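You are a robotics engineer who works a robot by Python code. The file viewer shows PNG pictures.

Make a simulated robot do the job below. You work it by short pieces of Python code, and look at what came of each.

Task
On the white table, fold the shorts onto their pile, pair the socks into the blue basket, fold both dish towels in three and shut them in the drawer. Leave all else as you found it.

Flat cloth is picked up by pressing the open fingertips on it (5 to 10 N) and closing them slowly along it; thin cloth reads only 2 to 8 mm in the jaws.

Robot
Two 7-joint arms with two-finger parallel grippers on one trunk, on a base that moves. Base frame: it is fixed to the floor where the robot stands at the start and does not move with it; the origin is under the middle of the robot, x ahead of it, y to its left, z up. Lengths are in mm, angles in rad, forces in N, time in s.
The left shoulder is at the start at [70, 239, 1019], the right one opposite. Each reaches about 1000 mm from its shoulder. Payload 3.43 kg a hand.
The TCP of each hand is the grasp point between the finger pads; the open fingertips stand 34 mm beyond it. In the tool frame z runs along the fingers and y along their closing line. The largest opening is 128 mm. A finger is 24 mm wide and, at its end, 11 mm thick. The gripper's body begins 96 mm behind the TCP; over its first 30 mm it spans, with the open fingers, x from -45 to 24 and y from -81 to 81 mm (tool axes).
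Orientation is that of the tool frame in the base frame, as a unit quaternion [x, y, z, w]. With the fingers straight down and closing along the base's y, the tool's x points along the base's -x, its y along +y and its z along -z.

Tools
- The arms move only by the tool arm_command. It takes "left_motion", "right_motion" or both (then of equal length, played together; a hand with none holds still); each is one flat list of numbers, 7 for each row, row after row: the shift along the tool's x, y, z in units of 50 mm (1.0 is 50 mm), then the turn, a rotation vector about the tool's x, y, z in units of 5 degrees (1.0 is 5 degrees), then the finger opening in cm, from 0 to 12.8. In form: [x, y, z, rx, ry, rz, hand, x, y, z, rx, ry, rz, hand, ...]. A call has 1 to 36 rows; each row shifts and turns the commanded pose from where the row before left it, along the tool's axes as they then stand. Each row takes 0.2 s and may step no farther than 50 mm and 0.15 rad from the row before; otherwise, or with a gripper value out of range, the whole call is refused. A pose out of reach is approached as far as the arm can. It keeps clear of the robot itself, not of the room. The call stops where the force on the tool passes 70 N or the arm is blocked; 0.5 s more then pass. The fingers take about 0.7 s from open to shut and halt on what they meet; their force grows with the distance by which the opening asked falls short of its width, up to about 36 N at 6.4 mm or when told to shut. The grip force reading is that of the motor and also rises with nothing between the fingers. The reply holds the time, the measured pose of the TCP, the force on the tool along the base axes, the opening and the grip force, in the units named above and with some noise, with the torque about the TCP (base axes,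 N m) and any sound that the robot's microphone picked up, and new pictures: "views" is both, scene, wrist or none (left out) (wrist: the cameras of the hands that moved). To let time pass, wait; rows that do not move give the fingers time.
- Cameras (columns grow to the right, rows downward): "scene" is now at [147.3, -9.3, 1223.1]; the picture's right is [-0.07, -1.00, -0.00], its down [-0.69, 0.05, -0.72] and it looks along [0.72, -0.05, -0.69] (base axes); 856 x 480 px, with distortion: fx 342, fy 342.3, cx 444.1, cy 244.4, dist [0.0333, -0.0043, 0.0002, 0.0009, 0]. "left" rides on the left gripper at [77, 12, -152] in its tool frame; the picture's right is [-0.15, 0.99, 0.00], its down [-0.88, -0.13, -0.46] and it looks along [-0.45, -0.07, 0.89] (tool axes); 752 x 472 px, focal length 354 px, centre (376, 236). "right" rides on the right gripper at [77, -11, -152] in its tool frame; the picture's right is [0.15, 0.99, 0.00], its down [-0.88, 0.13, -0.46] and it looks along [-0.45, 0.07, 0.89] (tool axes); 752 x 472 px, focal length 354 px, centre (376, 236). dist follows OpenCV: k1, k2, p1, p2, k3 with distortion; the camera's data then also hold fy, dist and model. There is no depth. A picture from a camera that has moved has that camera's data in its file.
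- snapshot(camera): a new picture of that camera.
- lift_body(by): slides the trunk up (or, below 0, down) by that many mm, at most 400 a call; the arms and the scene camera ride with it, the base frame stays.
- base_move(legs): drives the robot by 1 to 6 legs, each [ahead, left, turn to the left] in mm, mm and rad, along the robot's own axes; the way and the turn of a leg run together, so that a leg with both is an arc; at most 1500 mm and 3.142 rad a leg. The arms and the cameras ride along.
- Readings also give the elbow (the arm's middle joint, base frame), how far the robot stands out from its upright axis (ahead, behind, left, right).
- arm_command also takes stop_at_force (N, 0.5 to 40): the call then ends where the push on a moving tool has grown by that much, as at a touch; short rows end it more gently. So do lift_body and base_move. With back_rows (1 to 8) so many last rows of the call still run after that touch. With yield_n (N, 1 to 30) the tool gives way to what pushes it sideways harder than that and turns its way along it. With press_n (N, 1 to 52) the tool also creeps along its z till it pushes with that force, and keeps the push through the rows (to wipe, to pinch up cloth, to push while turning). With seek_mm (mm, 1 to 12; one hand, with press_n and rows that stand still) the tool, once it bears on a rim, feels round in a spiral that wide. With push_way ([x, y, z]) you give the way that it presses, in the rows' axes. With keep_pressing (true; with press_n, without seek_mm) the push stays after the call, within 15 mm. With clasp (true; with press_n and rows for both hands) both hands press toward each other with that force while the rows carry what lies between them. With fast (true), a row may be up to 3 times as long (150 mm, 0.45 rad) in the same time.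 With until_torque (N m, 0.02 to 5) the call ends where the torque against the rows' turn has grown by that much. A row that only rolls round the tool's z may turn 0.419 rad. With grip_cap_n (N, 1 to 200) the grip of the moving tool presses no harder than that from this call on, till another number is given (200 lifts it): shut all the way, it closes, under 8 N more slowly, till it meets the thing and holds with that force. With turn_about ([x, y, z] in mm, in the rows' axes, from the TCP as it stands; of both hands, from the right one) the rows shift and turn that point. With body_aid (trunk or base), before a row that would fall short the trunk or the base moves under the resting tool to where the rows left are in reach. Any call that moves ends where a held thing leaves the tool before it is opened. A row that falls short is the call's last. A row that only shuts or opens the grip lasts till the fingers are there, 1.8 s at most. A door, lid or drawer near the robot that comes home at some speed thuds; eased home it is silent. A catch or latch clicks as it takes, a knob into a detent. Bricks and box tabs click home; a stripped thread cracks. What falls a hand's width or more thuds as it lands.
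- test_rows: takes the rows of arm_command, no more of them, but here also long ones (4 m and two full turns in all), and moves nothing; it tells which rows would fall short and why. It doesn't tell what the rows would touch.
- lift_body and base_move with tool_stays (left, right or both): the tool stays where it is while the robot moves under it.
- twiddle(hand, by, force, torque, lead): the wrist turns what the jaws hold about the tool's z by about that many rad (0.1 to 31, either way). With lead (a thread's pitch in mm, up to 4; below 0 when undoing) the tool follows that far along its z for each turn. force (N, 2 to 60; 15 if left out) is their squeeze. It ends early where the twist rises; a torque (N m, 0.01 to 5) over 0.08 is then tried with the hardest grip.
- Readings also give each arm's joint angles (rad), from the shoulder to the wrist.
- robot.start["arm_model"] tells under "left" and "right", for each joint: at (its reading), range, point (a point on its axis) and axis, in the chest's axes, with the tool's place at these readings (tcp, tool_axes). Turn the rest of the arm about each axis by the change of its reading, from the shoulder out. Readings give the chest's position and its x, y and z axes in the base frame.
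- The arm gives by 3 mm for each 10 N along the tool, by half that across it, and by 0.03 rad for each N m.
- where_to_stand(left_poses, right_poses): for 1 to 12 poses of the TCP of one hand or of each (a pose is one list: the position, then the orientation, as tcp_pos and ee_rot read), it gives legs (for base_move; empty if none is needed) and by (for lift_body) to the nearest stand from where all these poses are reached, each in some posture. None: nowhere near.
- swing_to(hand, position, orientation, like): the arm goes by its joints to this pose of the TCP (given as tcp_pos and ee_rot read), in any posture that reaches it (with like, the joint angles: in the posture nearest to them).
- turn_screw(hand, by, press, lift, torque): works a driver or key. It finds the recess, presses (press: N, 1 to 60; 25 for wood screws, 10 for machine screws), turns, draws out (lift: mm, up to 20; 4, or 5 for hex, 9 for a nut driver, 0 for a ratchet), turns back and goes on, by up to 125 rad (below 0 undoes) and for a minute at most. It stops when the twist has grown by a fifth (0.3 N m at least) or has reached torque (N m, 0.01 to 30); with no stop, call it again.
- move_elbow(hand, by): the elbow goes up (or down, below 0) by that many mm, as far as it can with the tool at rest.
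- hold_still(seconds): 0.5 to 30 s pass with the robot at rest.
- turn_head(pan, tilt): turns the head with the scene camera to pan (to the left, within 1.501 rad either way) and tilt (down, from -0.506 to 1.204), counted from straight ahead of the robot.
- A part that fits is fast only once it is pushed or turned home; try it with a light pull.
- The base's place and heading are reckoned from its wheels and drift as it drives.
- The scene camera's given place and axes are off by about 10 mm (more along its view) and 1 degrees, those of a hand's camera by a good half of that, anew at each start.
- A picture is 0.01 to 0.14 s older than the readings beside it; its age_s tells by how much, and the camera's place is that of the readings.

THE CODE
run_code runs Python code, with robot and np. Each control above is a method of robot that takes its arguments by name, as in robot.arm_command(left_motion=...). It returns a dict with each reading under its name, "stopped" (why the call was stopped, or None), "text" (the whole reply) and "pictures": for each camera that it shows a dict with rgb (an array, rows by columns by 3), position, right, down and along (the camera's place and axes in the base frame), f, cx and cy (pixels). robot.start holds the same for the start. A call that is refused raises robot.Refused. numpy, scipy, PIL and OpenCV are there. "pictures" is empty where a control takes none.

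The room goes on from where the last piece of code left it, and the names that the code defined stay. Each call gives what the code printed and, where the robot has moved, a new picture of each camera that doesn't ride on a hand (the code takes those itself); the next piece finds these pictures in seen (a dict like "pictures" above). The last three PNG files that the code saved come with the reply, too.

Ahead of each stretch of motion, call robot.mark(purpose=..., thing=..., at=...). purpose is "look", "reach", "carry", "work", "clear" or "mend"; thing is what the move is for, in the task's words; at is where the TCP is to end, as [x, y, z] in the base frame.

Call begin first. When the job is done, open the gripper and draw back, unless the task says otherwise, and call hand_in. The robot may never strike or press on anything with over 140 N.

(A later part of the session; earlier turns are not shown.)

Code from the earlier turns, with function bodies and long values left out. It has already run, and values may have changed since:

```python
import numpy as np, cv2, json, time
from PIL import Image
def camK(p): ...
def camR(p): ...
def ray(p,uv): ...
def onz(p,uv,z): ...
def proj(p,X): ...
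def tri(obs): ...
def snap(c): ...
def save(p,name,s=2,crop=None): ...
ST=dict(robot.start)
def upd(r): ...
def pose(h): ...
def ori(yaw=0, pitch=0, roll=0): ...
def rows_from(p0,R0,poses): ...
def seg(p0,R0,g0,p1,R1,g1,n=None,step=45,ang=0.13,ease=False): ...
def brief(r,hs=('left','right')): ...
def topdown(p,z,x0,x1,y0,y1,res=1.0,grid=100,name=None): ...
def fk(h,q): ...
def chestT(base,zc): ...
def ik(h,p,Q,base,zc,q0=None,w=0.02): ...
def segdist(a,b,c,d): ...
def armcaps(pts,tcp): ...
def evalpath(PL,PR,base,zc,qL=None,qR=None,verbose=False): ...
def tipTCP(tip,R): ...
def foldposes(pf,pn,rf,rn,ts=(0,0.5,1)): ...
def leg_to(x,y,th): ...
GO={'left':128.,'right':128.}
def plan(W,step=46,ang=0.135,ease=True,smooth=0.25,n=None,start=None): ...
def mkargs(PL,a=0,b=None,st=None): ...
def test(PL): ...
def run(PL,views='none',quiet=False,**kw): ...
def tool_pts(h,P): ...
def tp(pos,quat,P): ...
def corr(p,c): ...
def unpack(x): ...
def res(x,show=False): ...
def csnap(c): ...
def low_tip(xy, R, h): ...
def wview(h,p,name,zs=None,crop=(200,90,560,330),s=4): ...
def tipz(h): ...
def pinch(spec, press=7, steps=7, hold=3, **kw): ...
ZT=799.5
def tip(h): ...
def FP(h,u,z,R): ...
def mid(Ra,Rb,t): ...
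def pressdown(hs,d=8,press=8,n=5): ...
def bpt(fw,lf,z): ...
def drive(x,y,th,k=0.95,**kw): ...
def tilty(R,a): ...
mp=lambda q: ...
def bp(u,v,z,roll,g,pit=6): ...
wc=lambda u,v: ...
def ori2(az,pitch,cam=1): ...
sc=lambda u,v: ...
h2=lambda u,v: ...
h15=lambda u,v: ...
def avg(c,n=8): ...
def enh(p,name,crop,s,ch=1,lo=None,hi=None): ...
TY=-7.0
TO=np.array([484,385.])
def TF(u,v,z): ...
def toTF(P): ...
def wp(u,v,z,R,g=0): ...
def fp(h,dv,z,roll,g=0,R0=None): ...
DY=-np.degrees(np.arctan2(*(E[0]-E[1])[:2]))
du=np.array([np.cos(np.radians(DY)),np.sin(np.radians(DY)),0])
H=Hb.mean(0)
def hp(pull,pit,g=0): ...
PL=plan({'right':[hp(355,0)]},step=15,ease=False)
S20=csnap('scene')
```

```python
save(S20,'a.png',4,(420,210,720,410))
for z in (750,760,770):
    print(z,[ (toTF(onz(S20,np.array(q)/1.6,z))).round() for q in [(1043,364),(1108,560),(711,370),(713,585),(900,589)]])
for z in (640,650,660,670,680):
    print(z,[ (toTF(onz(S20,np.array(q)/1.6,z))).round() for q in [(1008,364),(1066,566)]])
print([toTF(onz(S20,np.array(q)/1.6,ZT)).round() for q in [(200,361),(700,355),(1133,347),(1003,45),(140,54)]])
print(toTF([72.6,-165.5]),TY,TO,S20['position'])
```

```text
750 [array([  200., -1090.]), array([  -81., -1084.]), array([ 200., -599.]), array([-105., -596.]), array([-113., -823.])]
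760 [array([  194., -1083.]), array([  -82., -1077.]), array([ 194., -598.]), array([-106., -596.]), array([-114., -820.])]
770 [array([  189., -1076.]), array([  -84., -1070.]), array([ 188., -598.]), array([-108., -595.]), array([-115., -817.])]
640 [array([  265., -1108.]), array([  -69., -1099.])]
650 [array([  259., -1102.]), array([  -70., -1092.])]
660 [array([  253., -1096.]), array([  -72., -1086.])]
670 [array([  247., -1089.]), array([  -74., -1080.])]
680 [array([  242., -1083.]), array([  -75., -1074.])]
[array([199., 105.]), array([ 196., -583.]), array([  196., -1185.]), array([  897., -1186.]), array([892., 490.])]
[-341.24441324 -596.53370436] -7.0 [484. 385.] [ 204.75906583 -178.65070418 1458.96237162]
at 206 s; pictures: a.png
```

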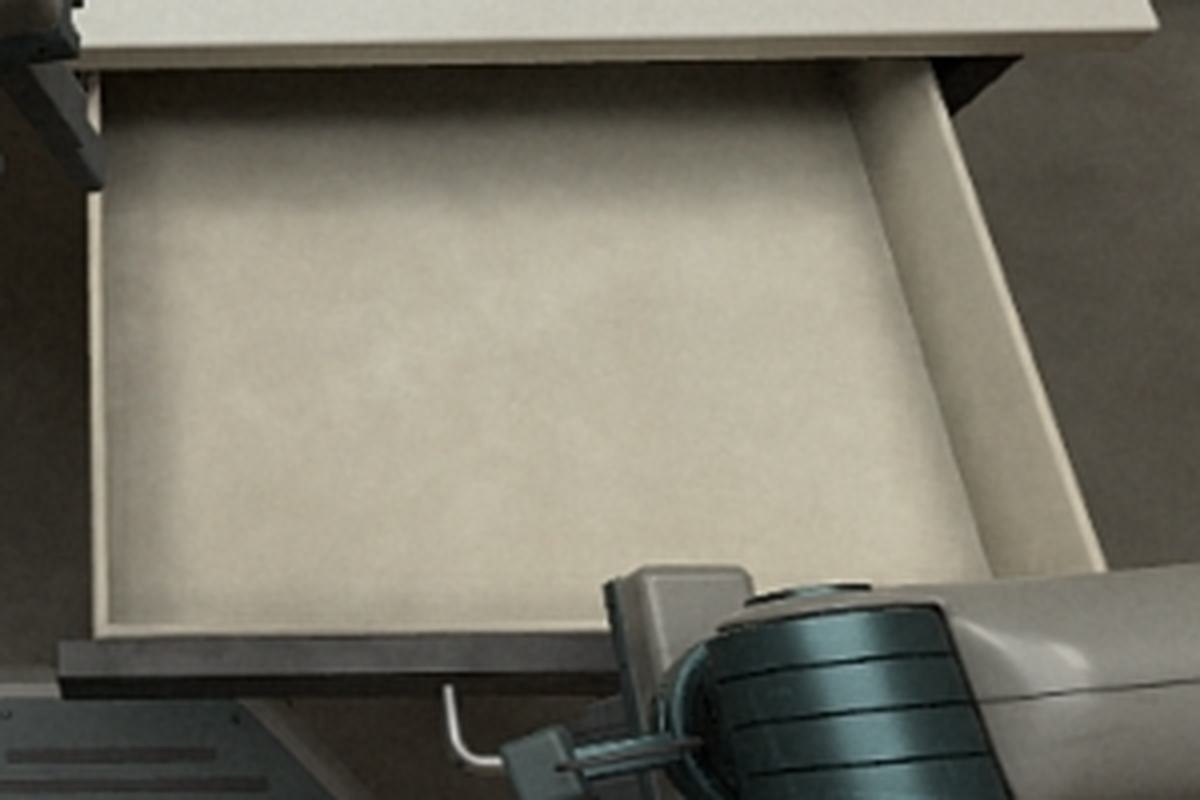

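```python
def gpath(un,uf,v,uc_end,v_end,zl=1010,yaw=-9,rolls=(0,0)):
    PL=[];PR=[]
    for z in (ZT+3,900,zl):
        Rl=ori(yaw,0,rolls[0]);Rr=ori(yaw,0,rolls[1])
        PL.append((tipTCP(TF(un,v+2,z),Rl),Rl));PR.append((tipTCP(TF(uf,v-6,z),Rr),Rr))
    half=(uf-un)/2;c0=np.array([(un+uf)/2,v]);c1=np.array([uc_end,v_end])
    for t in np.linspace(0,1,7)[1:]:
        a=np.radians(-90*t);c=c0+(c1-c0)*t;d=np.array([np.cos(a),np.sin(a)])*half
        R=ori(yaw+(-97-yaw)*t)
        PL.append((tipTCP(TF(*(c-d),zl),R),R));PR.append((tipTCP(TF(*(c+d),zl),R),R))
    return PL,PR
qR0=ST['right_joint angles'];qL0=ST['left_joint angles']
for bu in (0,-40):
  for bv in (0,-50,-90,-130,-170):
    b=TF(bu,bv,0);base=(b[0],b[1],np.radians(-7))
    PL,PR=gpath(393,642,-90,bu+480,bv-100)
    print(bu,bv,evalpath(PL,PR,base,1271))
b=TF(0,-90,0);base=(b[0],b[1],np.radians(-7))
PL,PR=gpath(393,642,-90,480,-190);evalpath(PL,PR,base,1271,verbose=True)
```

```text
0 0 (np.float64(0.1), 206)
0 -50 (np.float64(0.1), 211)
0 -90 (np.float64(0.1), 213)
0 -130 (np.float64(0.1), 214)
0 -170 (np.float64(0.1), 214)
-40 0 (np.float64(0.1), 187)
-40 -50 (np.float64(0.1), 192)
-40 -90 (np.float64(0.1), 195)
-40 -130 (np.float64(0.1), 195)
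-40 -170 (np.float64(0.1), 193)
0 0 213 [ 1.2   0.29 -1.78  2.08  1.12 -1.49  1.81] [ 967.  569. 1115.] [ 1.15  0.19 -1.41  1.3  -1.99  1.52 -2.03] [ 892.  -46. 1102.]
0 0 220 [ 1.35  0.28 -1.66  2.19  1.31 -1.58  1.88] [ 986.  565. 1176.] [ 1.26  0.22 -1.35  1.41 -1.89  1.66 -1.97] [ 907.  -59. 1150.]
0 0 224 [ 1.52  0.27 -1.5   2.23  1.57 -1.65  1.92] [ 997.  559. 1253.] [ 1.4   0.22 -1.28  1.44 -1.77  1.8  -1.93] [ 920.  -60. 1210.]
0 0 243 [ 1.52  0.31 -1.49  2.26  1.58 -1.65  1.66] [ 995.  574. 1253.] [ 1.37  0.31 -1.25  1.55 -1.77  1.82 -1.67] [ 906. -100. 1202.]
0 0 249 [ 1.52  0.34 -1.49  2.26  1.58 -1.65  1.37] [ 993.  590. 1253.] [ 1.34  0.42 -1.21  1.68 -1.75  1.85 -1.4 ] [ 885. -144. 1194.]
0 0 249 [ 1.52  0.38 -1.49  2.24  1.57 -1.65  1.06] [ 991.  604. 1253.] [ 1.31  0.53 -1.18  1.81 -1.73  1.87 -1.13] [ 859. -184. 1186.]
0 0 249 [ 1.52  0.39 -1.49  2.19  1.57 -1.65  0.74] [ 990.  610. 1253.] [ 1.28  0.63 -1.15  1.94 -1.71  1.88 -0.85] [ 831. -219. 1181.]
0 0 249 [ 1.52  0.39 -1.49  2.12  1.57 -1.65  0.42] [ 990.  608. 1254.] [ 1.24  0.73 -1.11  2.07 -1.67  1.89 -0.55] [ 802. -249. 1178.]
0 0 249 [ 1.52  0.36 -1.49  2.03  1.56 -1.65  0.09] [ 992.  596. 1255.] [ 1.22  0.81 -1.09  2.2  -1.64  1.89 -0.25] [ 775. -273. 1178.]
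at 206 s; pictures: none, as the robot has not moved
```

```python
print([toTF(onz(S20,np.array(q)/1.6,20)).round() for q in [(322,497),(135,415),(270,470)]])
print([toTF(onz(S20,np.array(q)/1.6,250)).round() for q in [(660,610),(775,615),(595,685)]])
p,R=pose('right')
dv_=np.array([-np.sin(np.radians(DY)),np.cos(np.radians(DY)),0]);du_=np.array([np.cos(np.radians(DY)),np.sin(np.radians(DY)),0])
PL0={'right':[(p,R,24)]}
Rr=ori(-9);Rl=ori(-9)
W={'right':[(p+[0,0,35]-dv_*12,R,24),(p+[0,0,125]-dv_*50,R,24),(bpt(300,-280,960),ori(-75),35),(bpt(560,-120,960),ori(-30),50),(bpt(630,10,940),Rr,50)],
   'left':[(pose('left')[0],pose('left')[1],40)]*2+[(bpt(400,40,935),ori(-8,0,-12),44),(bpt(392,40,938),ori(-9,0,-4),48),(bpt(388,40,940),Rl,50)]}
st={'right':(p,R,24),'left':(*pose('left'),40)}
PL=plan(W,start=st);test(PL)
print(evalpath([(a,b) for a,b,c in PL['left']],[(a,b) for a,b,c in PL['right']],ST['robot x, y, heading'],1271,verbose=True))
```

```text
[array([249., 441.]), array([ 503., 1035.]), array([329., 604.])]
[array([ -78., -487.]), array([ -92., -722.]), array([-210., -365.])]
test(18 rows): right hand would fall short: row 1, 2, 3, 4, 5, 6 (row 1: joint 4 at its end (1 is at the shoulder); short by 17.0 mm and 0.0 rad; another posture of the arm reaches the last pose; with body_aid the robot looks for a place from which the rows are in reach)
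0 23 364 [ 1.28  0.58 -1.6   2.28  1.24 -1.27  1.63] [ 553.  225. 1162.] [ 0.43  1.   -1.62  2.47 -2.73  1.47 -0.02] [ 169. -764. 1037.]
0 53 371 [ 1.28  0.58 -1.6   2.28  1.24 -1.27  1.63] [ 553.  225. 1162.] [ 0.1   1.03 -1.1   2.47 -2.57  1.53 -0.3 ] [ 101. -765. 1031.]
0 73 383 [ 1.28  0.58 -1.6   2.28  1.24 -1.27  1.63] [ 553.  225. 1162.] [-0.33  0.74 -0.29  2.47 -2.45  1.88 -0.8 ] [  -1. -679.  955.]
0 79 382 [ 1.28  0.57 -1.61  2.28  1.24 -1.29  1.66] [ 555.  221. 1164.] [-0.19  0.79 -0.25  2.47 -2.25  1.97 -0.79] [  44. -702.  964.]
0 74 367 [ 1.3   0.55 -1.63  2.29  1.24 -1.31  1.7 ] [ 560.  214. 1169.] [ 0.07  0.89 -0.4   2.47 -2.05  1.97 -0.72] [ 115. -740.  997.]
0 63 351 [ 1.32  0.54 -1.64  2.29  1.24 -1.33  1.74] [ 564.  207. 1174.] [ 0.32  0.94 -0.55  2.47 -1.9   1.97 -0.7 ] [ 175. -759. 1031.]
0 48 333 [ 1.34  0.52 -1.66  2.3   1.24 -1.35  1.78] [ 568.  199. 1180.] [ 0.54  0.95 -0.69  2.47 -1.82  1.97 -0.7 ] [ 223. -763. 1057.]
0 29 308 [ 1.35  0.5  -1.67  2.3   1.25 -1.36  1.8 ] [ 571.  193. 1184.] [ 0.7   0.91 -0.81  2.47 -1.8   1.97 -0.72] [ 264. -755. 1070.]
0 7 279 [ 1.36  0.49 -1.68  2.3   1.26 -1.37  1.81] [ 573.  187. 1188.] [ 0.79  0.85 -0.9   2.47 -1.84  1.97 -0.77] [ 297. -741. 1074.]
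0 0 255 [ 1.38  0.47 -1.69  2.29  1.27 -1.38  1.82] [ 576.  181. 1191.] [ 0.86  0.78 -0.95  2.4  -1.87  1.97 -0.88] [ 328. -722. 1075.]
0 0 237 [ 1.39  0.46 -1.7   2.29  1.28 -1.4   1.83] [ 578.  175. 1195.] [ 0.91  0.7  -0.99  2.28 -1.88  1.97 -1.03] [ 357. -699. 1076.]
0 0 227 [ 1.4   0.45 -1.71  2.29  1.29 -1.41  1.84] [ 580.  169. 1199.] [ 0.96  0.63 -1.02  2.15 -1.9   1.95 -1.19] [ 385. -677. 1080.]
0 0 225 [ 1.41  0.43 -1.72  2.29  1.3  -1.42  1.85] [ 583.  163. 1203.] [ 1.02  0.56 -1.05  2.02 -1.92  1.93 -1.35] [ 410. -653. 1088.]
0 0 226 [ 1.42  0.42 -1.73  2.28  1.31 -1.43  1.86] [ 585.  156. 1207.] [ 1.06  0.48 -1.09  1.89 -1.94  1.91 -1.51] [ 434. -627. 1095.]
0 0 226 [ 1.43  0.4  -1.74  2.28  1.32 -1.44  1.87] [ 587.  150. 1211.] [ 1.1   0.4  -1.12  1.76 -1.96  1.88 -1.64] [ 456. -595. 1101.]
0 0 227 [ 1.44  0.39 -1.75  2.28  1.33 -1.45  1.88] [ 588.  144. 1214.] [ 1.13  0.31 -1.16  1.64 -1.98  1.84 -1.77] [ 475. -559. 1107.]
0 0 228 [ 1.45  0.37 -1.76  2.27  1.34 -1.46  1.9 ] [ 590.  137. 1218.] [ 1.16  0.21 -1.19  1.5  -2.    1.8  -1.9 ] [ 492. -521. 1114.]
0 0 226 [ 1.46  0.36 -1.76  2.27  1.34 -1.46  1.9 ] [ 591.  134. 1220.] [ 1.17  0.17 -1.21  1.43 -2.    1.78 -1.97] [ 498. -503. 1119.]
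(np.float64(108.5), 225)
at 206 s; pictures: scene
```

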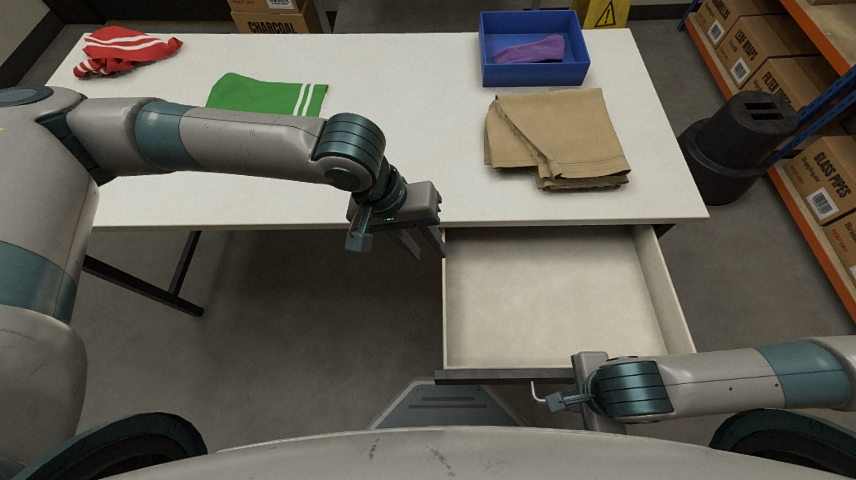

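```python
p,R=pose('right')
robot.mark(purpose='clear',thing='drawer handle',at=[float(p[0]),float(p[1]),float(p[2]+100)])
r=upd(robot.arm_command(right_motion=[0,0,0,0,0,0,2.4],grip_cap_n=200,views='none'));GO['right']=24
print(r['text'])
if ST['right_opening']>20:
    r=upd(robot.lift_body(by=100));print(r['text'])
```

```text
t: 208.2
left_tcp_pos: [485.0, -179.4, 931.6]
left_ee_rot: [0.097, 0.983, -0.154, -0.016]
left_wrist_force: [0.5, 1.1, -0.6]
left_mean force: [0.54, 1.3, -0.88]
left_wrist_torque: [-0.22, 0.1, 0.01]
left_opening: 39.6
left_grip_force: 0.2
left_joint angles: [1.278, 0.593, -1.604, 2.3, 1.234, -1.278, 1.646]
left_elbow: [555.0, 225.0, 1162.0]
right_tcp_pos: [216.8, -427.5, 733.8]
right_ee_rot: [0.752, 0.659, -0.001, -0.005]
right_wrist_force: [0.9, 0.5, 0.3]
right_mean force: [0.69, -0.45, 0.5]
right_wrist_torque: [-0.08, 0.17, 0.0]
right_opening: 24.1
right_grip_force: 0.1
right_joint angles: [0.48, 0.962, -1.744, 2.491, -2.801, 1.487, 0.079]
right_elbow: [187.0, -760.0, 1028.0]
right joints allow a turn about the tool's z of: [3.665, -3.665]
trunk travel left (down, up): [-752.0, 188.0]
robot x, y, heading: [73.0, -165.6, -0.129]
stands out: [510.0, 300.0, 520.0, 650.0]
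chest position: [76.6, -168.9, 1271.1]
chest axes: [[0.9915, -0.13, -0.0028], [0.13, 0.9915, 0.0006], [0.0027, -0.001, 1.0]]
head pan, tilt: [0.002, 1.098]
t: 210.0
left_tcp_pos: [485.1, -179.2, 1031.0]
left_ee_rot: [0.096, 0.983, -0.154, -0.016]
left_wrist_force: [1.0, 1.1, -1.0]
left_wrist_torque: [-0.23, 0.18, -0.03]
left_opening: 39.6
left_grip_force: 0.0
left_joint angles: [1.276, 0.595, -1.604, 2.3, 1.232, -1.278, 1.644]
left_elbow: [555.0, 225.0, 1262.0]
right_tcp_pos: [216.7, -427.5, 833.0]
right_ee_rot: [0.753, 0.658, 0.0, -0.006]
right_wrist_force: [0.5, 0.0, -0.1]
right_wrist_torque: [0.01, 0.1, -0.01]
right_opening: 24.1
right_grip_force: 0.0
right_joint angles: [0.48, 0.963, -1.745, 2.489, -2.8, 1.482, 0.08]
right_elbow: [187.0, -760.0, 1128.0]
trunk travel left (down, up): [-852.0, 88.0]
robot x, y, heading: [73.0, -165.6, -0.129]
stands out: [510.0, 300.0, 520.0, 650.0]
chest position: [76.6, -168.8, 1371.0]
chest axes: [[0.9915, -0.13, -0.0026], [0.13, 0.9915, 0.0005], [0.0025, -0.0008, 1.0]]
head pan, tilt: [0.002, 1.098]
at 210 s; pictures: scene
```

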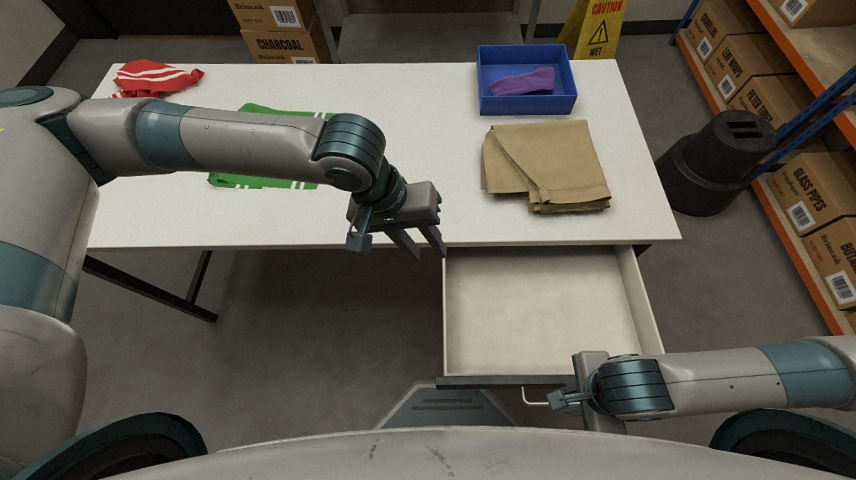

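```python
S21=csnap('scene')
g=TF(640,-95,900)
robot.mark(purpose='reach',thing='green dish towel',at=[float(x) for x in g])
p,R=pose('right')
W={'right':[(bpt(270,-262,860),ori(-85),32),(bpt(420,-230,960),ori(-50),50)]}
PL=plan(W)
if test(PL):
    run(PL)
    b1=TF(-310,-330,0);b2=TF(-10,-130,0)
    l1=leg_to(b1[0],b1[1],-0.125)
    bx,by,bt=ST['robot x, y, heading']
    d=b2[:2]-b1[:2];a=-0.125
    l2=[float(np.cos(a)*d[0]+np.sin(a)*d[1]),float(-np.sin(a)*d[0]+np.cos(a)*d[1]),0.0]
    l2[0]*=0.97
    print(l1,l2)
    r=upd(robot.base_move(legs=[l1,l2]));print(r['text'])
    S22=csnap('scene');save(S22,'s.png',1.6)
```

```text
test(8 rows): every row is in reach
t 212.2 stopped: None
  right [460.4, -447.3, 960.2] zdir [-0.  0. -1.] ydir [ 0.76  0.64 -0.  ] F [0.2, 0.4, -0.1] open 51.1 gf 0.1 elb [336.0, -758.0, 1245.0]
[29.548084032394648, 266.73012292532155, 0.0040000000000000036] [290.45040918685424, 200.84728541308488, 0.0]
t: 216.5
left_tcp_pos: [865.4, 226.2, 1031.2]
left_ee_rot: [0.104, 0.982, -0.154, -0.017]
left_wrist_force: [0.2, 0.8, -0.9]
left_wrist_torque: [-0.19, 0.04, 0.02]
left_opening: 39.6
left_grip_force: 0.1
left_joint angles: [1.278, 0.595, -1.604, 2.304, 1.232, -1.278, 1.648]
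left_elbow: [941.0, 629.0, 1262.0]
right_tcp_pos: [835.6, -41.2, 959.6]
right_ee_rot: [0.43, 0.903, 0.0, -0.002]
right_wrist_force: [0.5, 0.0, 0.3]
right_wrist_torque: [0.02, 0.1, -0.01]
right_opening: 51.1
right_grip_force: 0.0
right_joint angles: [1.133, 0.89, -1.604, 2.281, -2.026, 1.471, -0.981]
right_elbow: [706.0, -351.0, 1245.0]
trunk travel left (down, up): [-851.0, 89.0]
robot x, y, heading: [452.5, 247.0, -0.145]
stands out: [510.0, 300.0, 520.0, 620.0]
chest position: [458.4, 243.0, 1371.0]
chest axes: [[0.9893, -0.1456, -0.0043], [0.1456, 0.9893, 0.0001], [0.0042, -0.0007, 1.0]]
head pan, tilt: [0.002, 1.098]
at 217 s; pictures: scene, s.png
```

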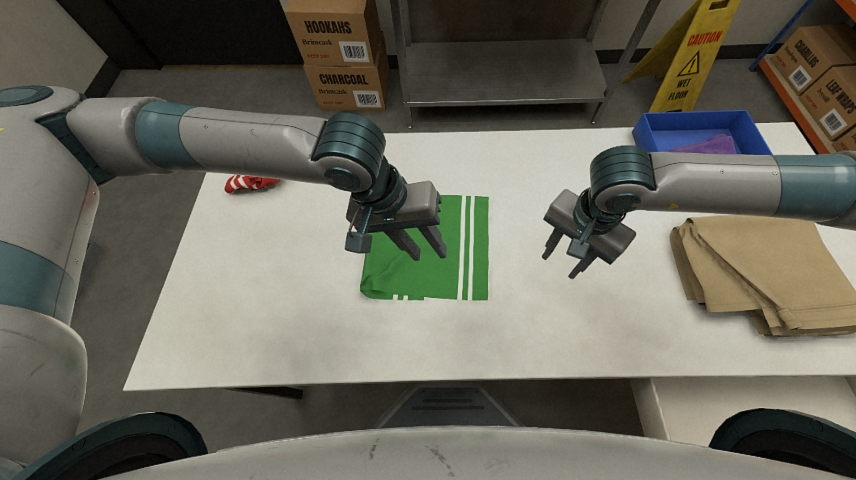

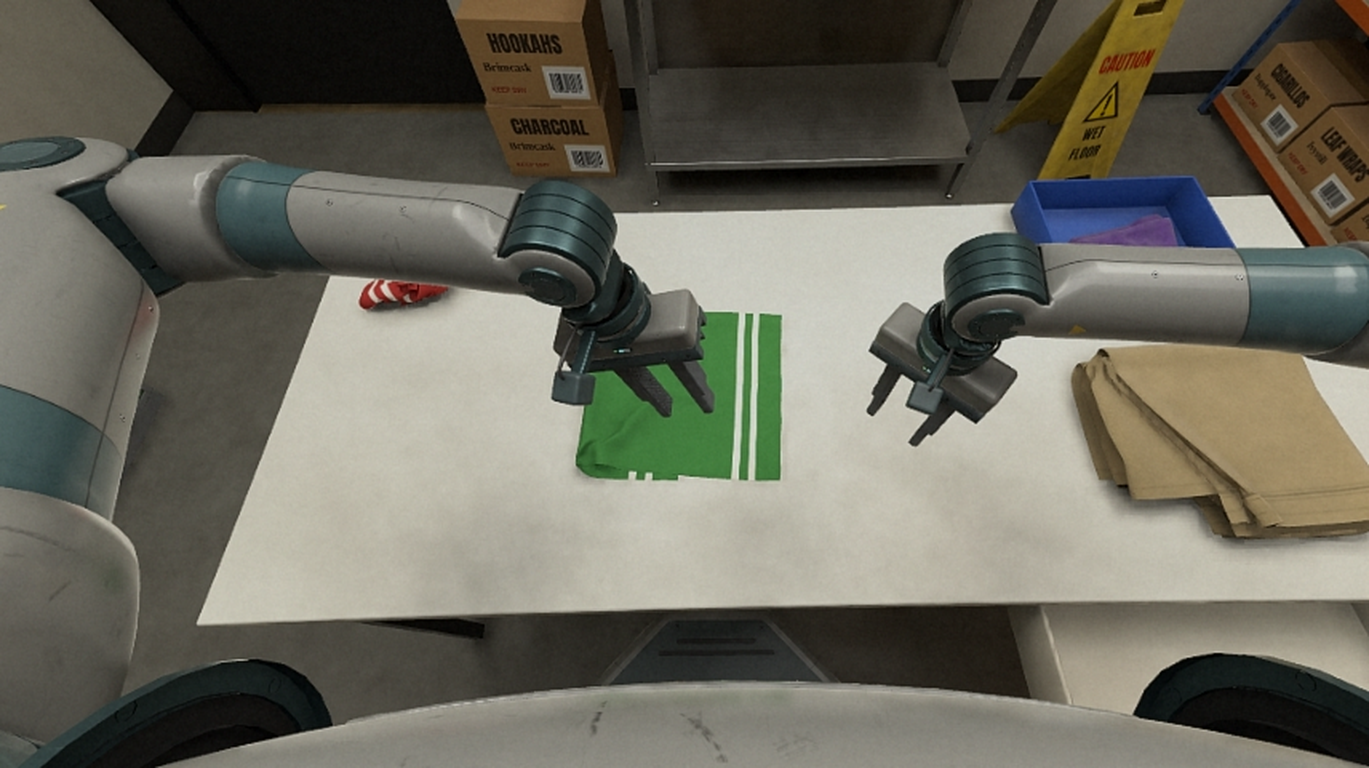

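```python
L22=csnap('left');R22=csnap('right')
a=topdown(S22,ZT+3,760,1200,0,440,res=0.5,grid=50)
b=topdown(L22,ZT+3,760,1200,0,440,res=0.5,grid=50)
Image.fromarray(np.hstack([a,b])).save('a.png')
save(L22,'l.png',1.8)
print([onz(S22,np.array(q)/1.6,ZT).round() for q in [(198,624),(1000,601),(620,213),(1270,196)]])
print([toTF(onz(S22,np.array(q)/1.6,ZT)).round() for q in [(198,624),(1000,601),(620,213),(1270,196)]])
```

```text
[array([755., 860., 800.]), array([ 621., -148.,  800.]), array([1380.,  283.,  800.]), array([1221., -908.,  800.])]
[array([211., 504.]), array([ 201., -513.]), array([902.,   8.]), array([  889., -1193.])]
at 217 s; pictures: a.png, l.png
```

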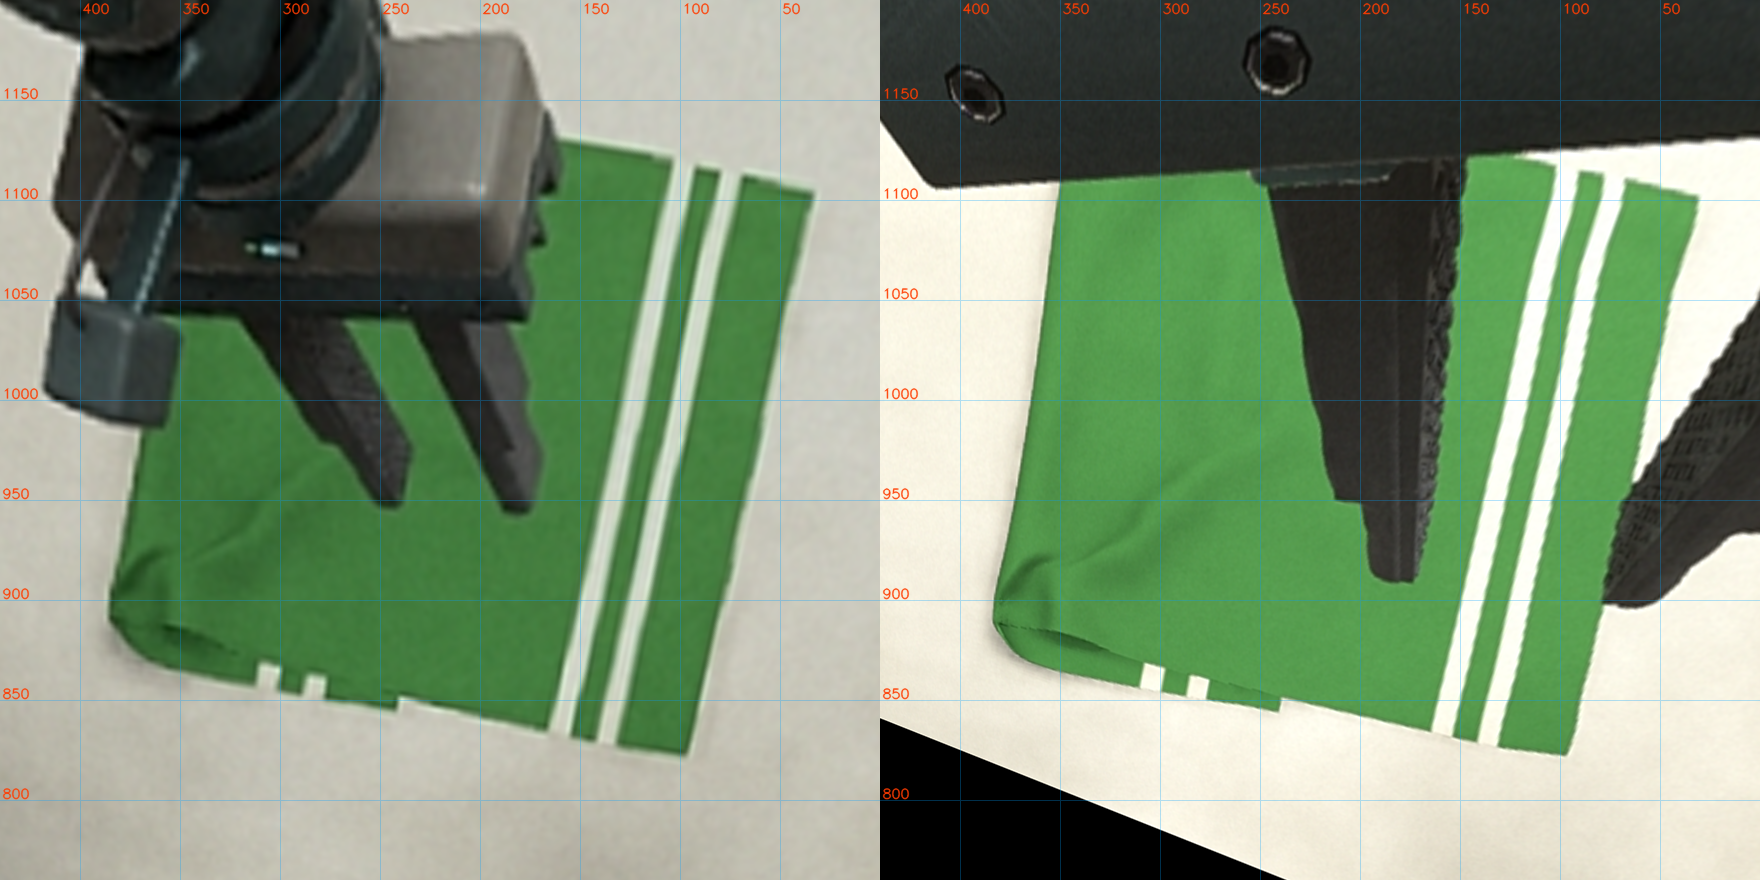

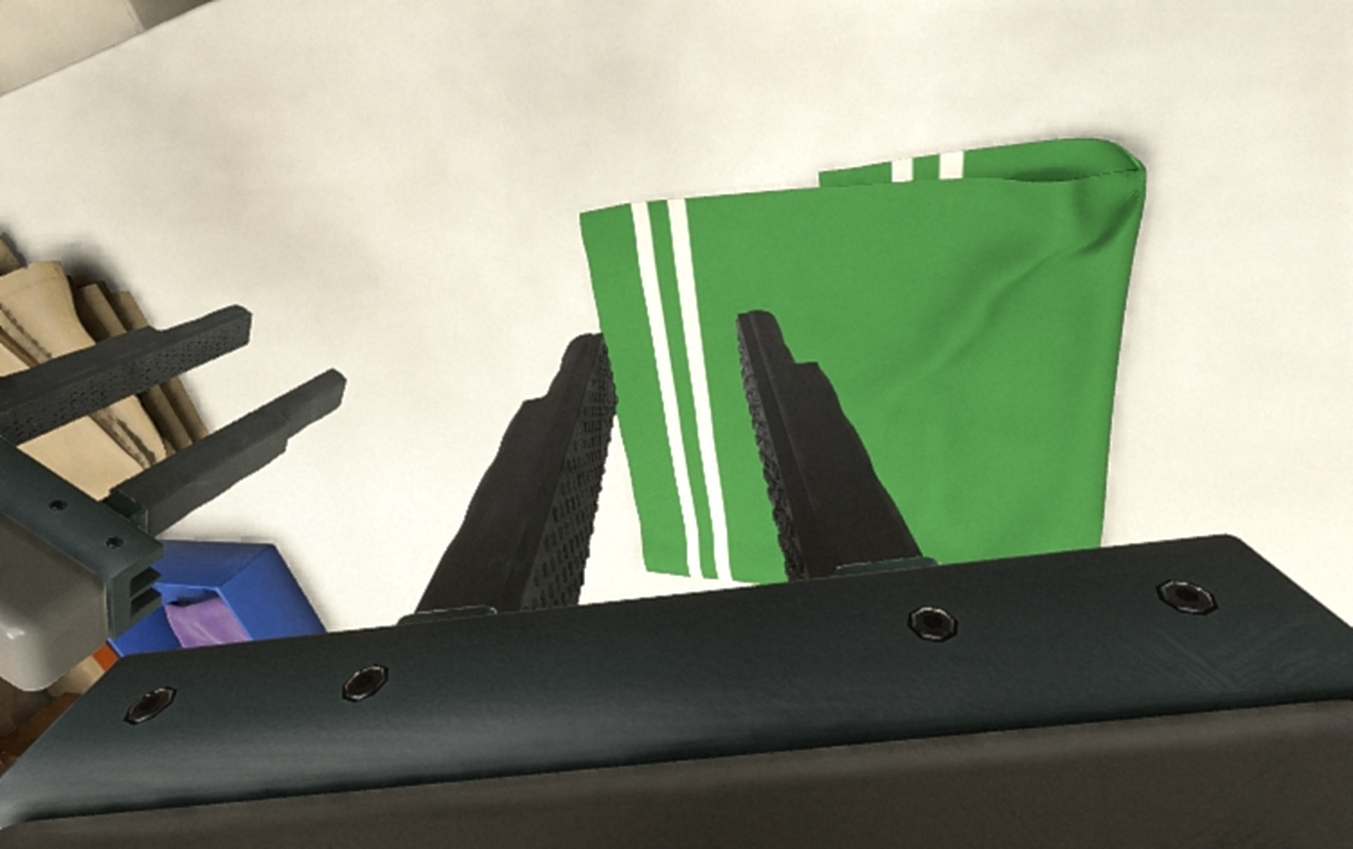

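```python
save(R22,'r.png',1.8)
save(S20,'a.png',8,(190,55,345,130))
```

```text
at 217 s; pictures: r.png, a.png
```

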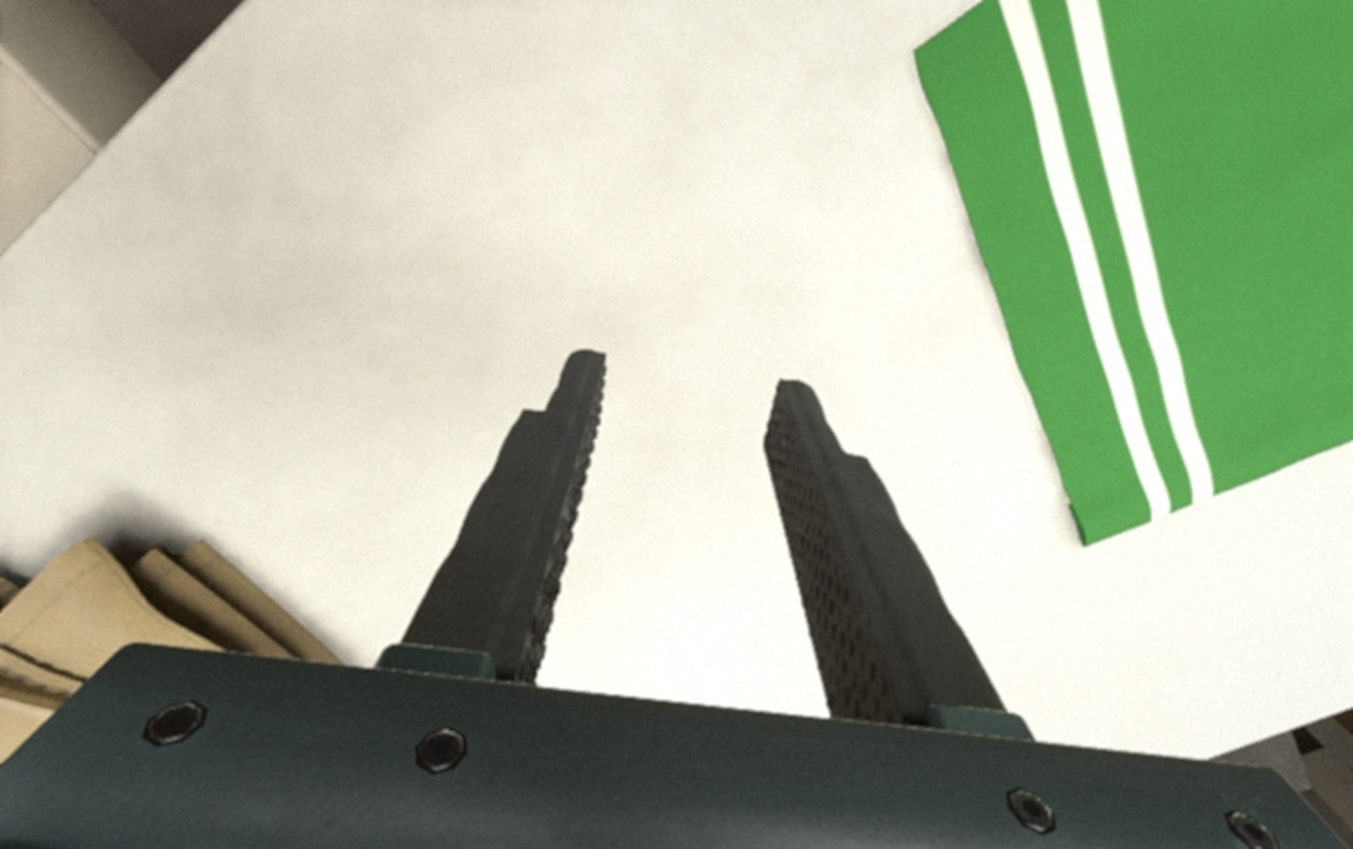

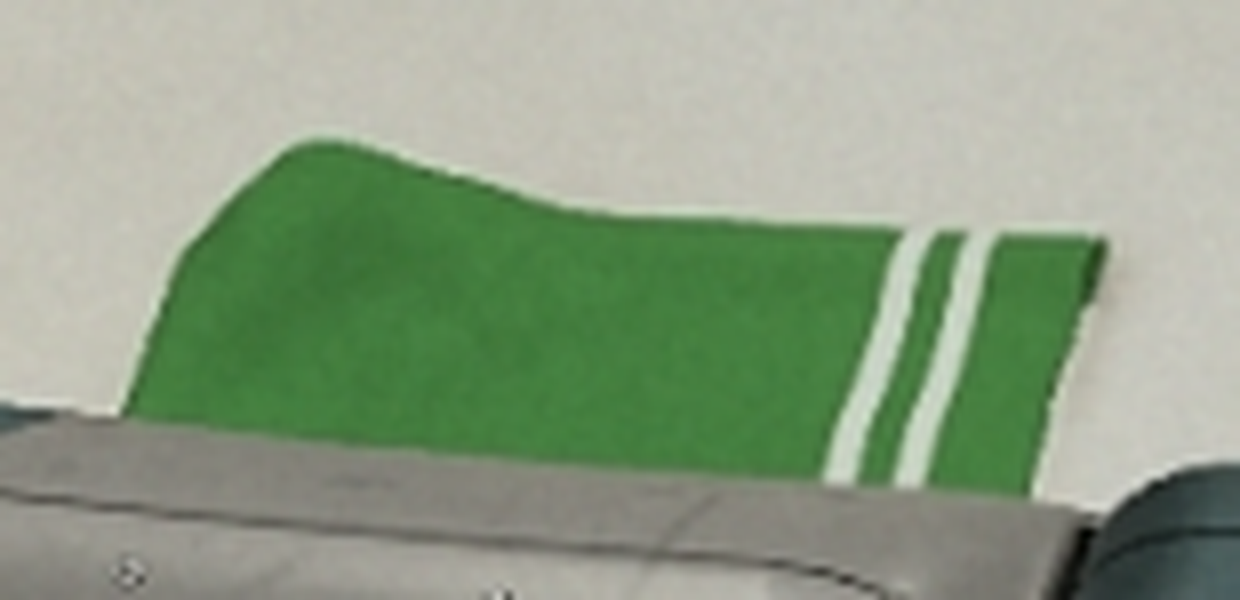

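```python
Rg=ori(-11.5)
gn=np.array([875.5,237.5]);gf=np.array([1092,197.5])
robot.mark(purpose='reach',thing='green dish towel',at=[float(gf[0]),float(gf[1]),836.0])
W={'left':[(tipTCP([872,232,935],ori(-10,0,-8)),ori(-10,0,-8),50),(tipTCP([*gn,870],Rg),Rg,54)],
   'right':[(tipTCP([1010,70,920],ori(-30)),ori(-30),54),(tipTCP([*gf,870],Rg),Rg,54)]}
PL=plan(W)
print(evalpath([(a,b) for a,b,c in PL['left']],[(a,b) for a,b,c in PL['right']],ST['robot x, y, heading'],1371))
if test(PL):
    run(PL)
    L23=csnap('left');R23=csnap('right');S23=csnap('scene')
    b=topdown(R23,ZT+3,940,1220,60,400,res=0.35,grid=50,name='a.png')
    save(R23,'r.png',1.8);save(L23,'l.png',1.8)
```

```text
(np.float64(0.0), 194)
test(9 rows): every row is in reach
t 219.9 stopped: None
  left [875.0, 239.9, 904.7] zdir [-0. -0. -1.] ydir [ 0.2   0.98 -0.  ] F [0.4, 0.3, -0.2] open 54.4 gf 0.2 elb [943.0, 565.0, 1208.0]
  right [1091.2, 197.5, 904.3] zdir [-0. -0. -1.] ydir [ 0.2   0.98 -0.  ] F [-0.1, 0.2, 0.4] open 54.0 gf 0.1 elb [885.0, -62.0, 1221.0]
at 220 s; pictures: scene, a.png, r.png, l.png
```

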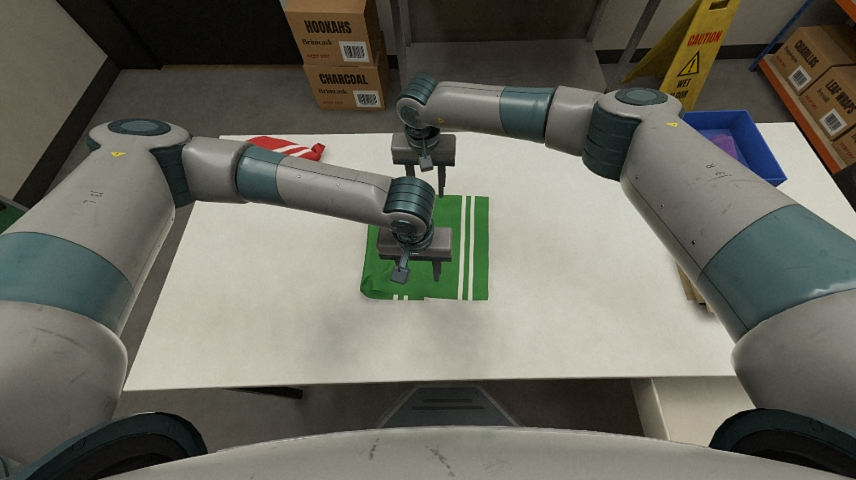

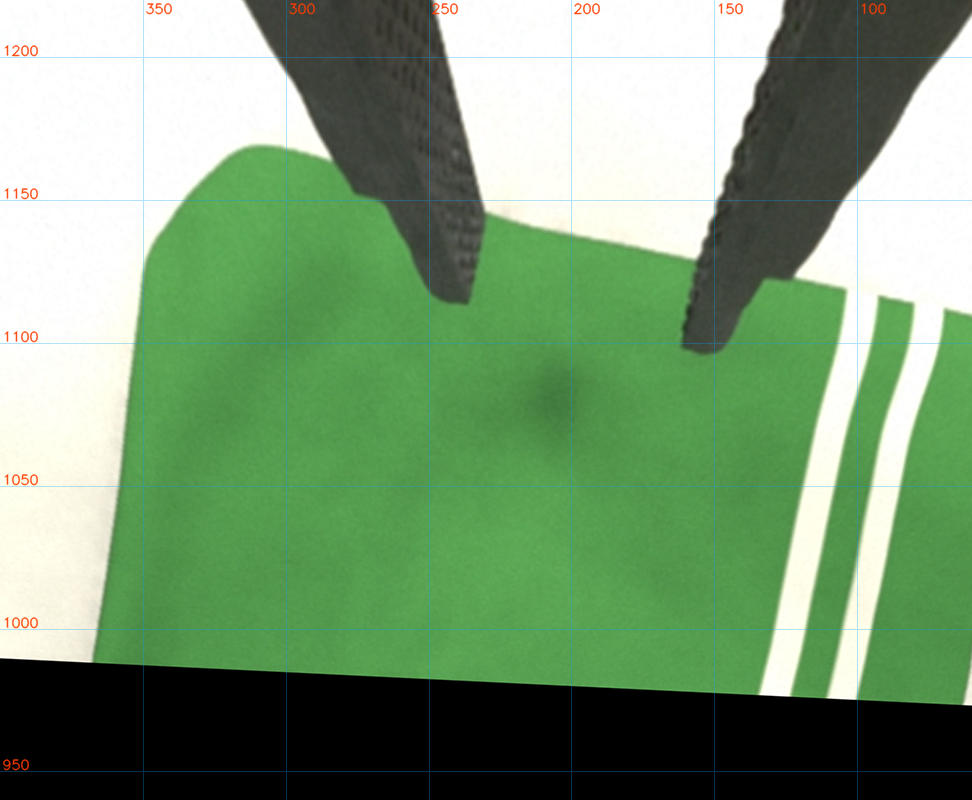

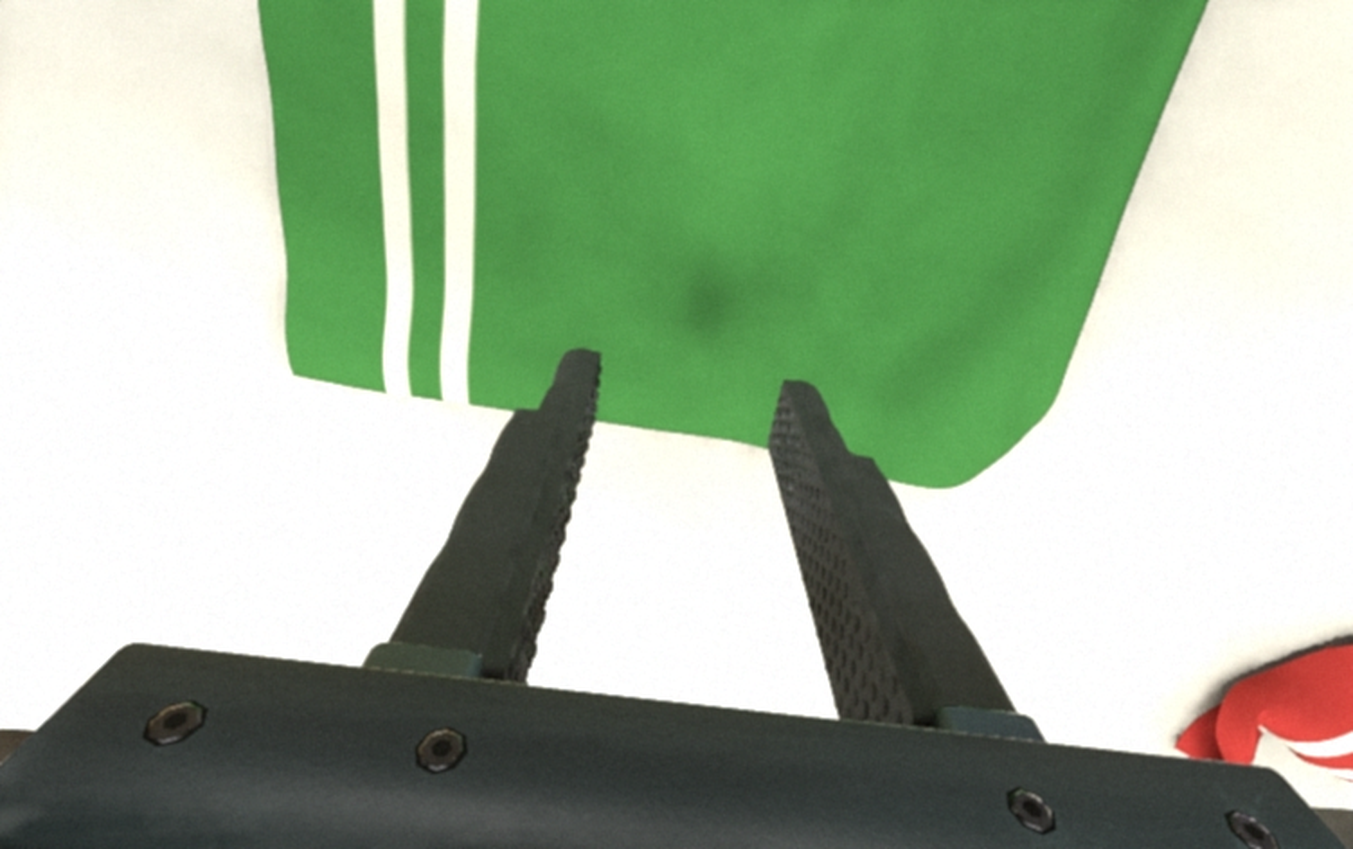

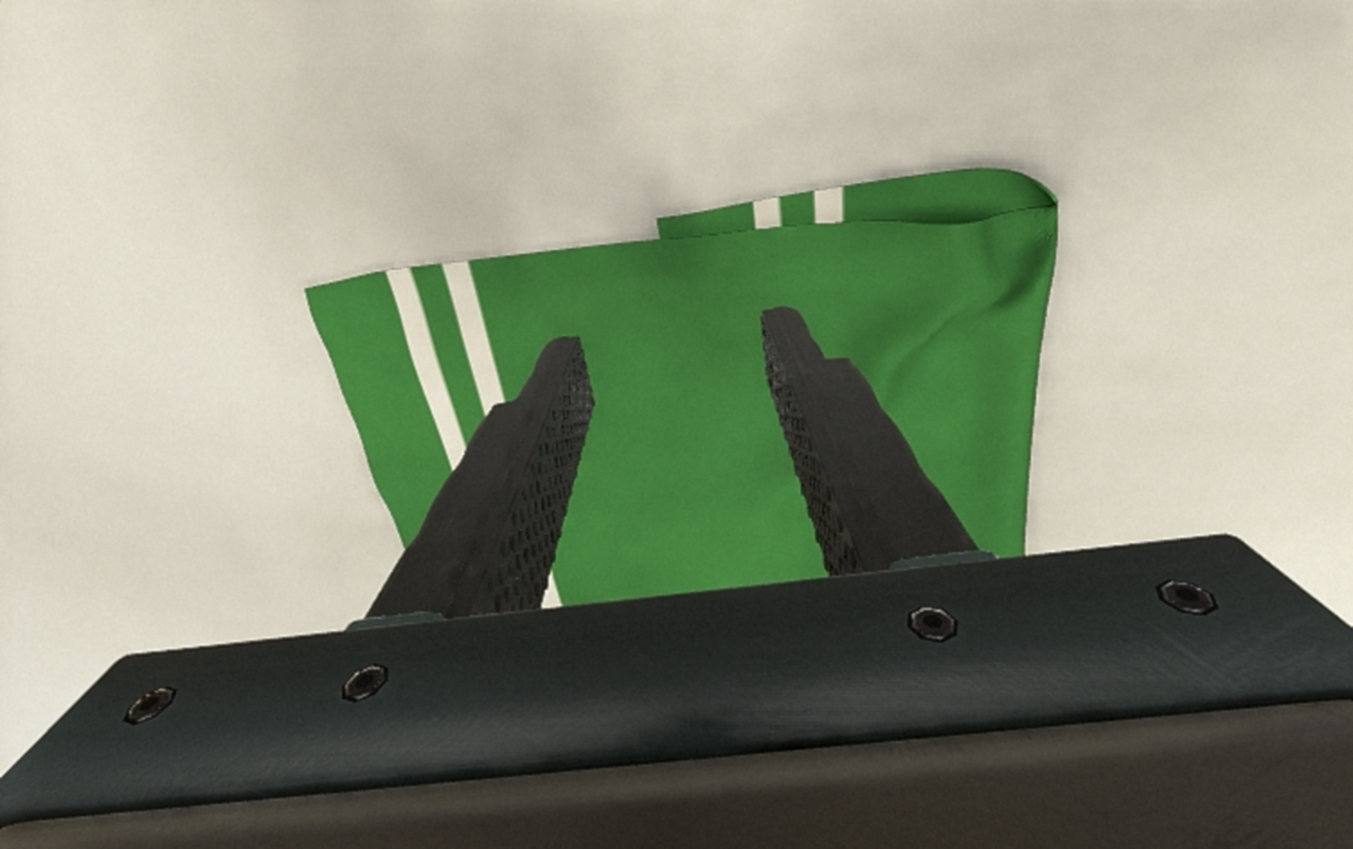

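```python
def avgp(c,n=5):
    ps=[csnap(c) for i in range(n)]
    p=dict(ps[0]);p['rgb']=np.mean([q['rgb'].astype(np.float32) for q in ps],axis=0).astype(np.float32);return p
def shade(p,x0,x1,y0,y1,res,ch=1,sig=1.5,mask=None):
    im=topdown(p,ZT+3,x0,x1,y0,y1,res=res,grid=0).astype(np.float32)
    m=(im[...,1]>im[...,0]*1.3) if mask is None else mask(im)
    g=cv2.GaussianBlur(im[...,ch]*m,(0,0),sig)/np.maximum(cv2.GaussianBlur(m.astype(np.float32),(0,0),sig),1e-3)
    lo,hi=np.percentile(g[m],[0.5,99.5])
    o=(np.clip((g-lo)/(hi-lo),0,1)*255).astype(np.uint8);o=np.dstack([o]*3);o[~m]=(120,60,60)
    o=np.ascontiguousarray(o)
    for x in np.arange(np.ceil(x0/50)*50,x1,50):
        j=int((x1-x)/res);cv2.line(o,(0,j),(12,j),(255,255,0));cv2.putText(o,str(int(x)),(14,j+4),0,0.45,(255,255,0),1,cv2.LINE_AA)
    for y in np.arange(np.ceil(y0/50)*50,y1,50):
        i=int((y1-y)/res);cv2.line(o,(i,0),(i,12),(255,255,0));cv2.putText(o,str(int(y)),(i-12,26),0,0.45,(255,255,0),1,cv2.LINE_AA)
    return o
Ra=avgp('right');La=avgp('left')
Image.fromarray(np.vstack([shade(Ra,975,1190,20,400,0.4,sig=3),shade(La,810,1010,20,400,0.4,sig=3)])).save('a.png')
```

```text
at 220 s; pictures: a.png
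```

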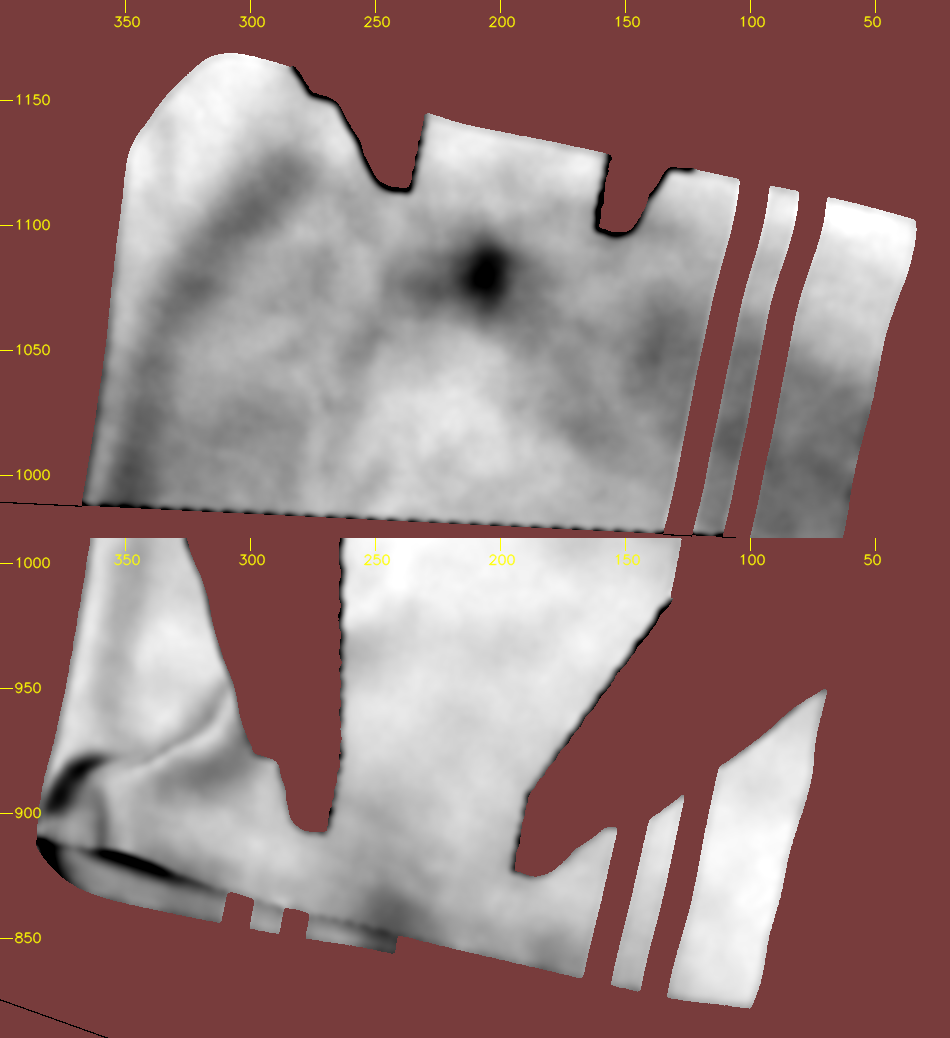

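```python
gn=np.array([874.5,238.5]);gf=np.array([1091,201.])
PL=plan({'left':[(tipTCP([*gn,ZT+13],Rg),Rg,54)],'right':[(tipTCP([*gf,ZT+13],Rg),Rg,58)]})
if test(PL):
    run(PL)
    robot.mark(purpose='work',thing='green dish towel',at=[float(gf[0]),float(gf[1]),836.0])
    pressdown(['left','right'],d=9,press=8)
    pinch({'left':0,'right':0},press=7,steps=8)
    L24=csnap('left');R24=csnap('right')
    save(R24,'r.png',1.5);save(L24,'l.png',1.5)
```

```text
test(2 rows): every row is in reach
t 221.0 stopped: None
  left [874.2, 238.6, 846.1] zdir [ 0.  0. -1.] ydir [0.2  0.98 0.  ] F [0.4, 0.6, 0.1] open 54.4 gf 0.1 elb [931.0, 557.0, 1178.0]
  right [1091.0, 200.8, 847.0] zdir [ 0.  0. -1.] ydir [0.2  0.98 0.  ] F [1.0, 0.3, 0.5] open 57.7 gf 0.0 elb [875.0, -43.0, 1191.0]
t 222.6 stopped: None
  left [874.6, 237.0, 835.9] zdir [-0.    0.01 -1.  ] ydir [0.2  0.98 0.01] F [-0.4, 0.0, 9.6] open 53.6 gf 0.0 elb [928.0, 554.0, 1172.0]
  right [1091.8, 201.4, 836.6] zdir [ 0.01  0.01 -1.  ] ydir [0.2  0.98 0.01] F [0.2, -0.7, 10.3] open 57.7 gf 0.1 elb [873.0, -38.0, 1185.0]
[np.float64(801.9), np.float64(802.5)]
t 231.4 stopped: None
  left [875.0, 237.3, 836.5] zdir [ 0. -0. -1.] ydir [ 0.21  0.98 -0.  ] F [-0.6, -0.9, 6.7] open 6.3 gf 6.5 elb [927.0, 557.0, 1171.0]
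  right [1091.7, 202.5, 837.4] zdir [ 0.01  0.01 -1.  ] ydir [0.2  0.98 0.01] F [0.0, 2.0, 7.1] open 8.1 gf 11.5 elb [873.0, -37.0, 1186.0]
at 231 s; pictures: scene, r.png, l.png
```

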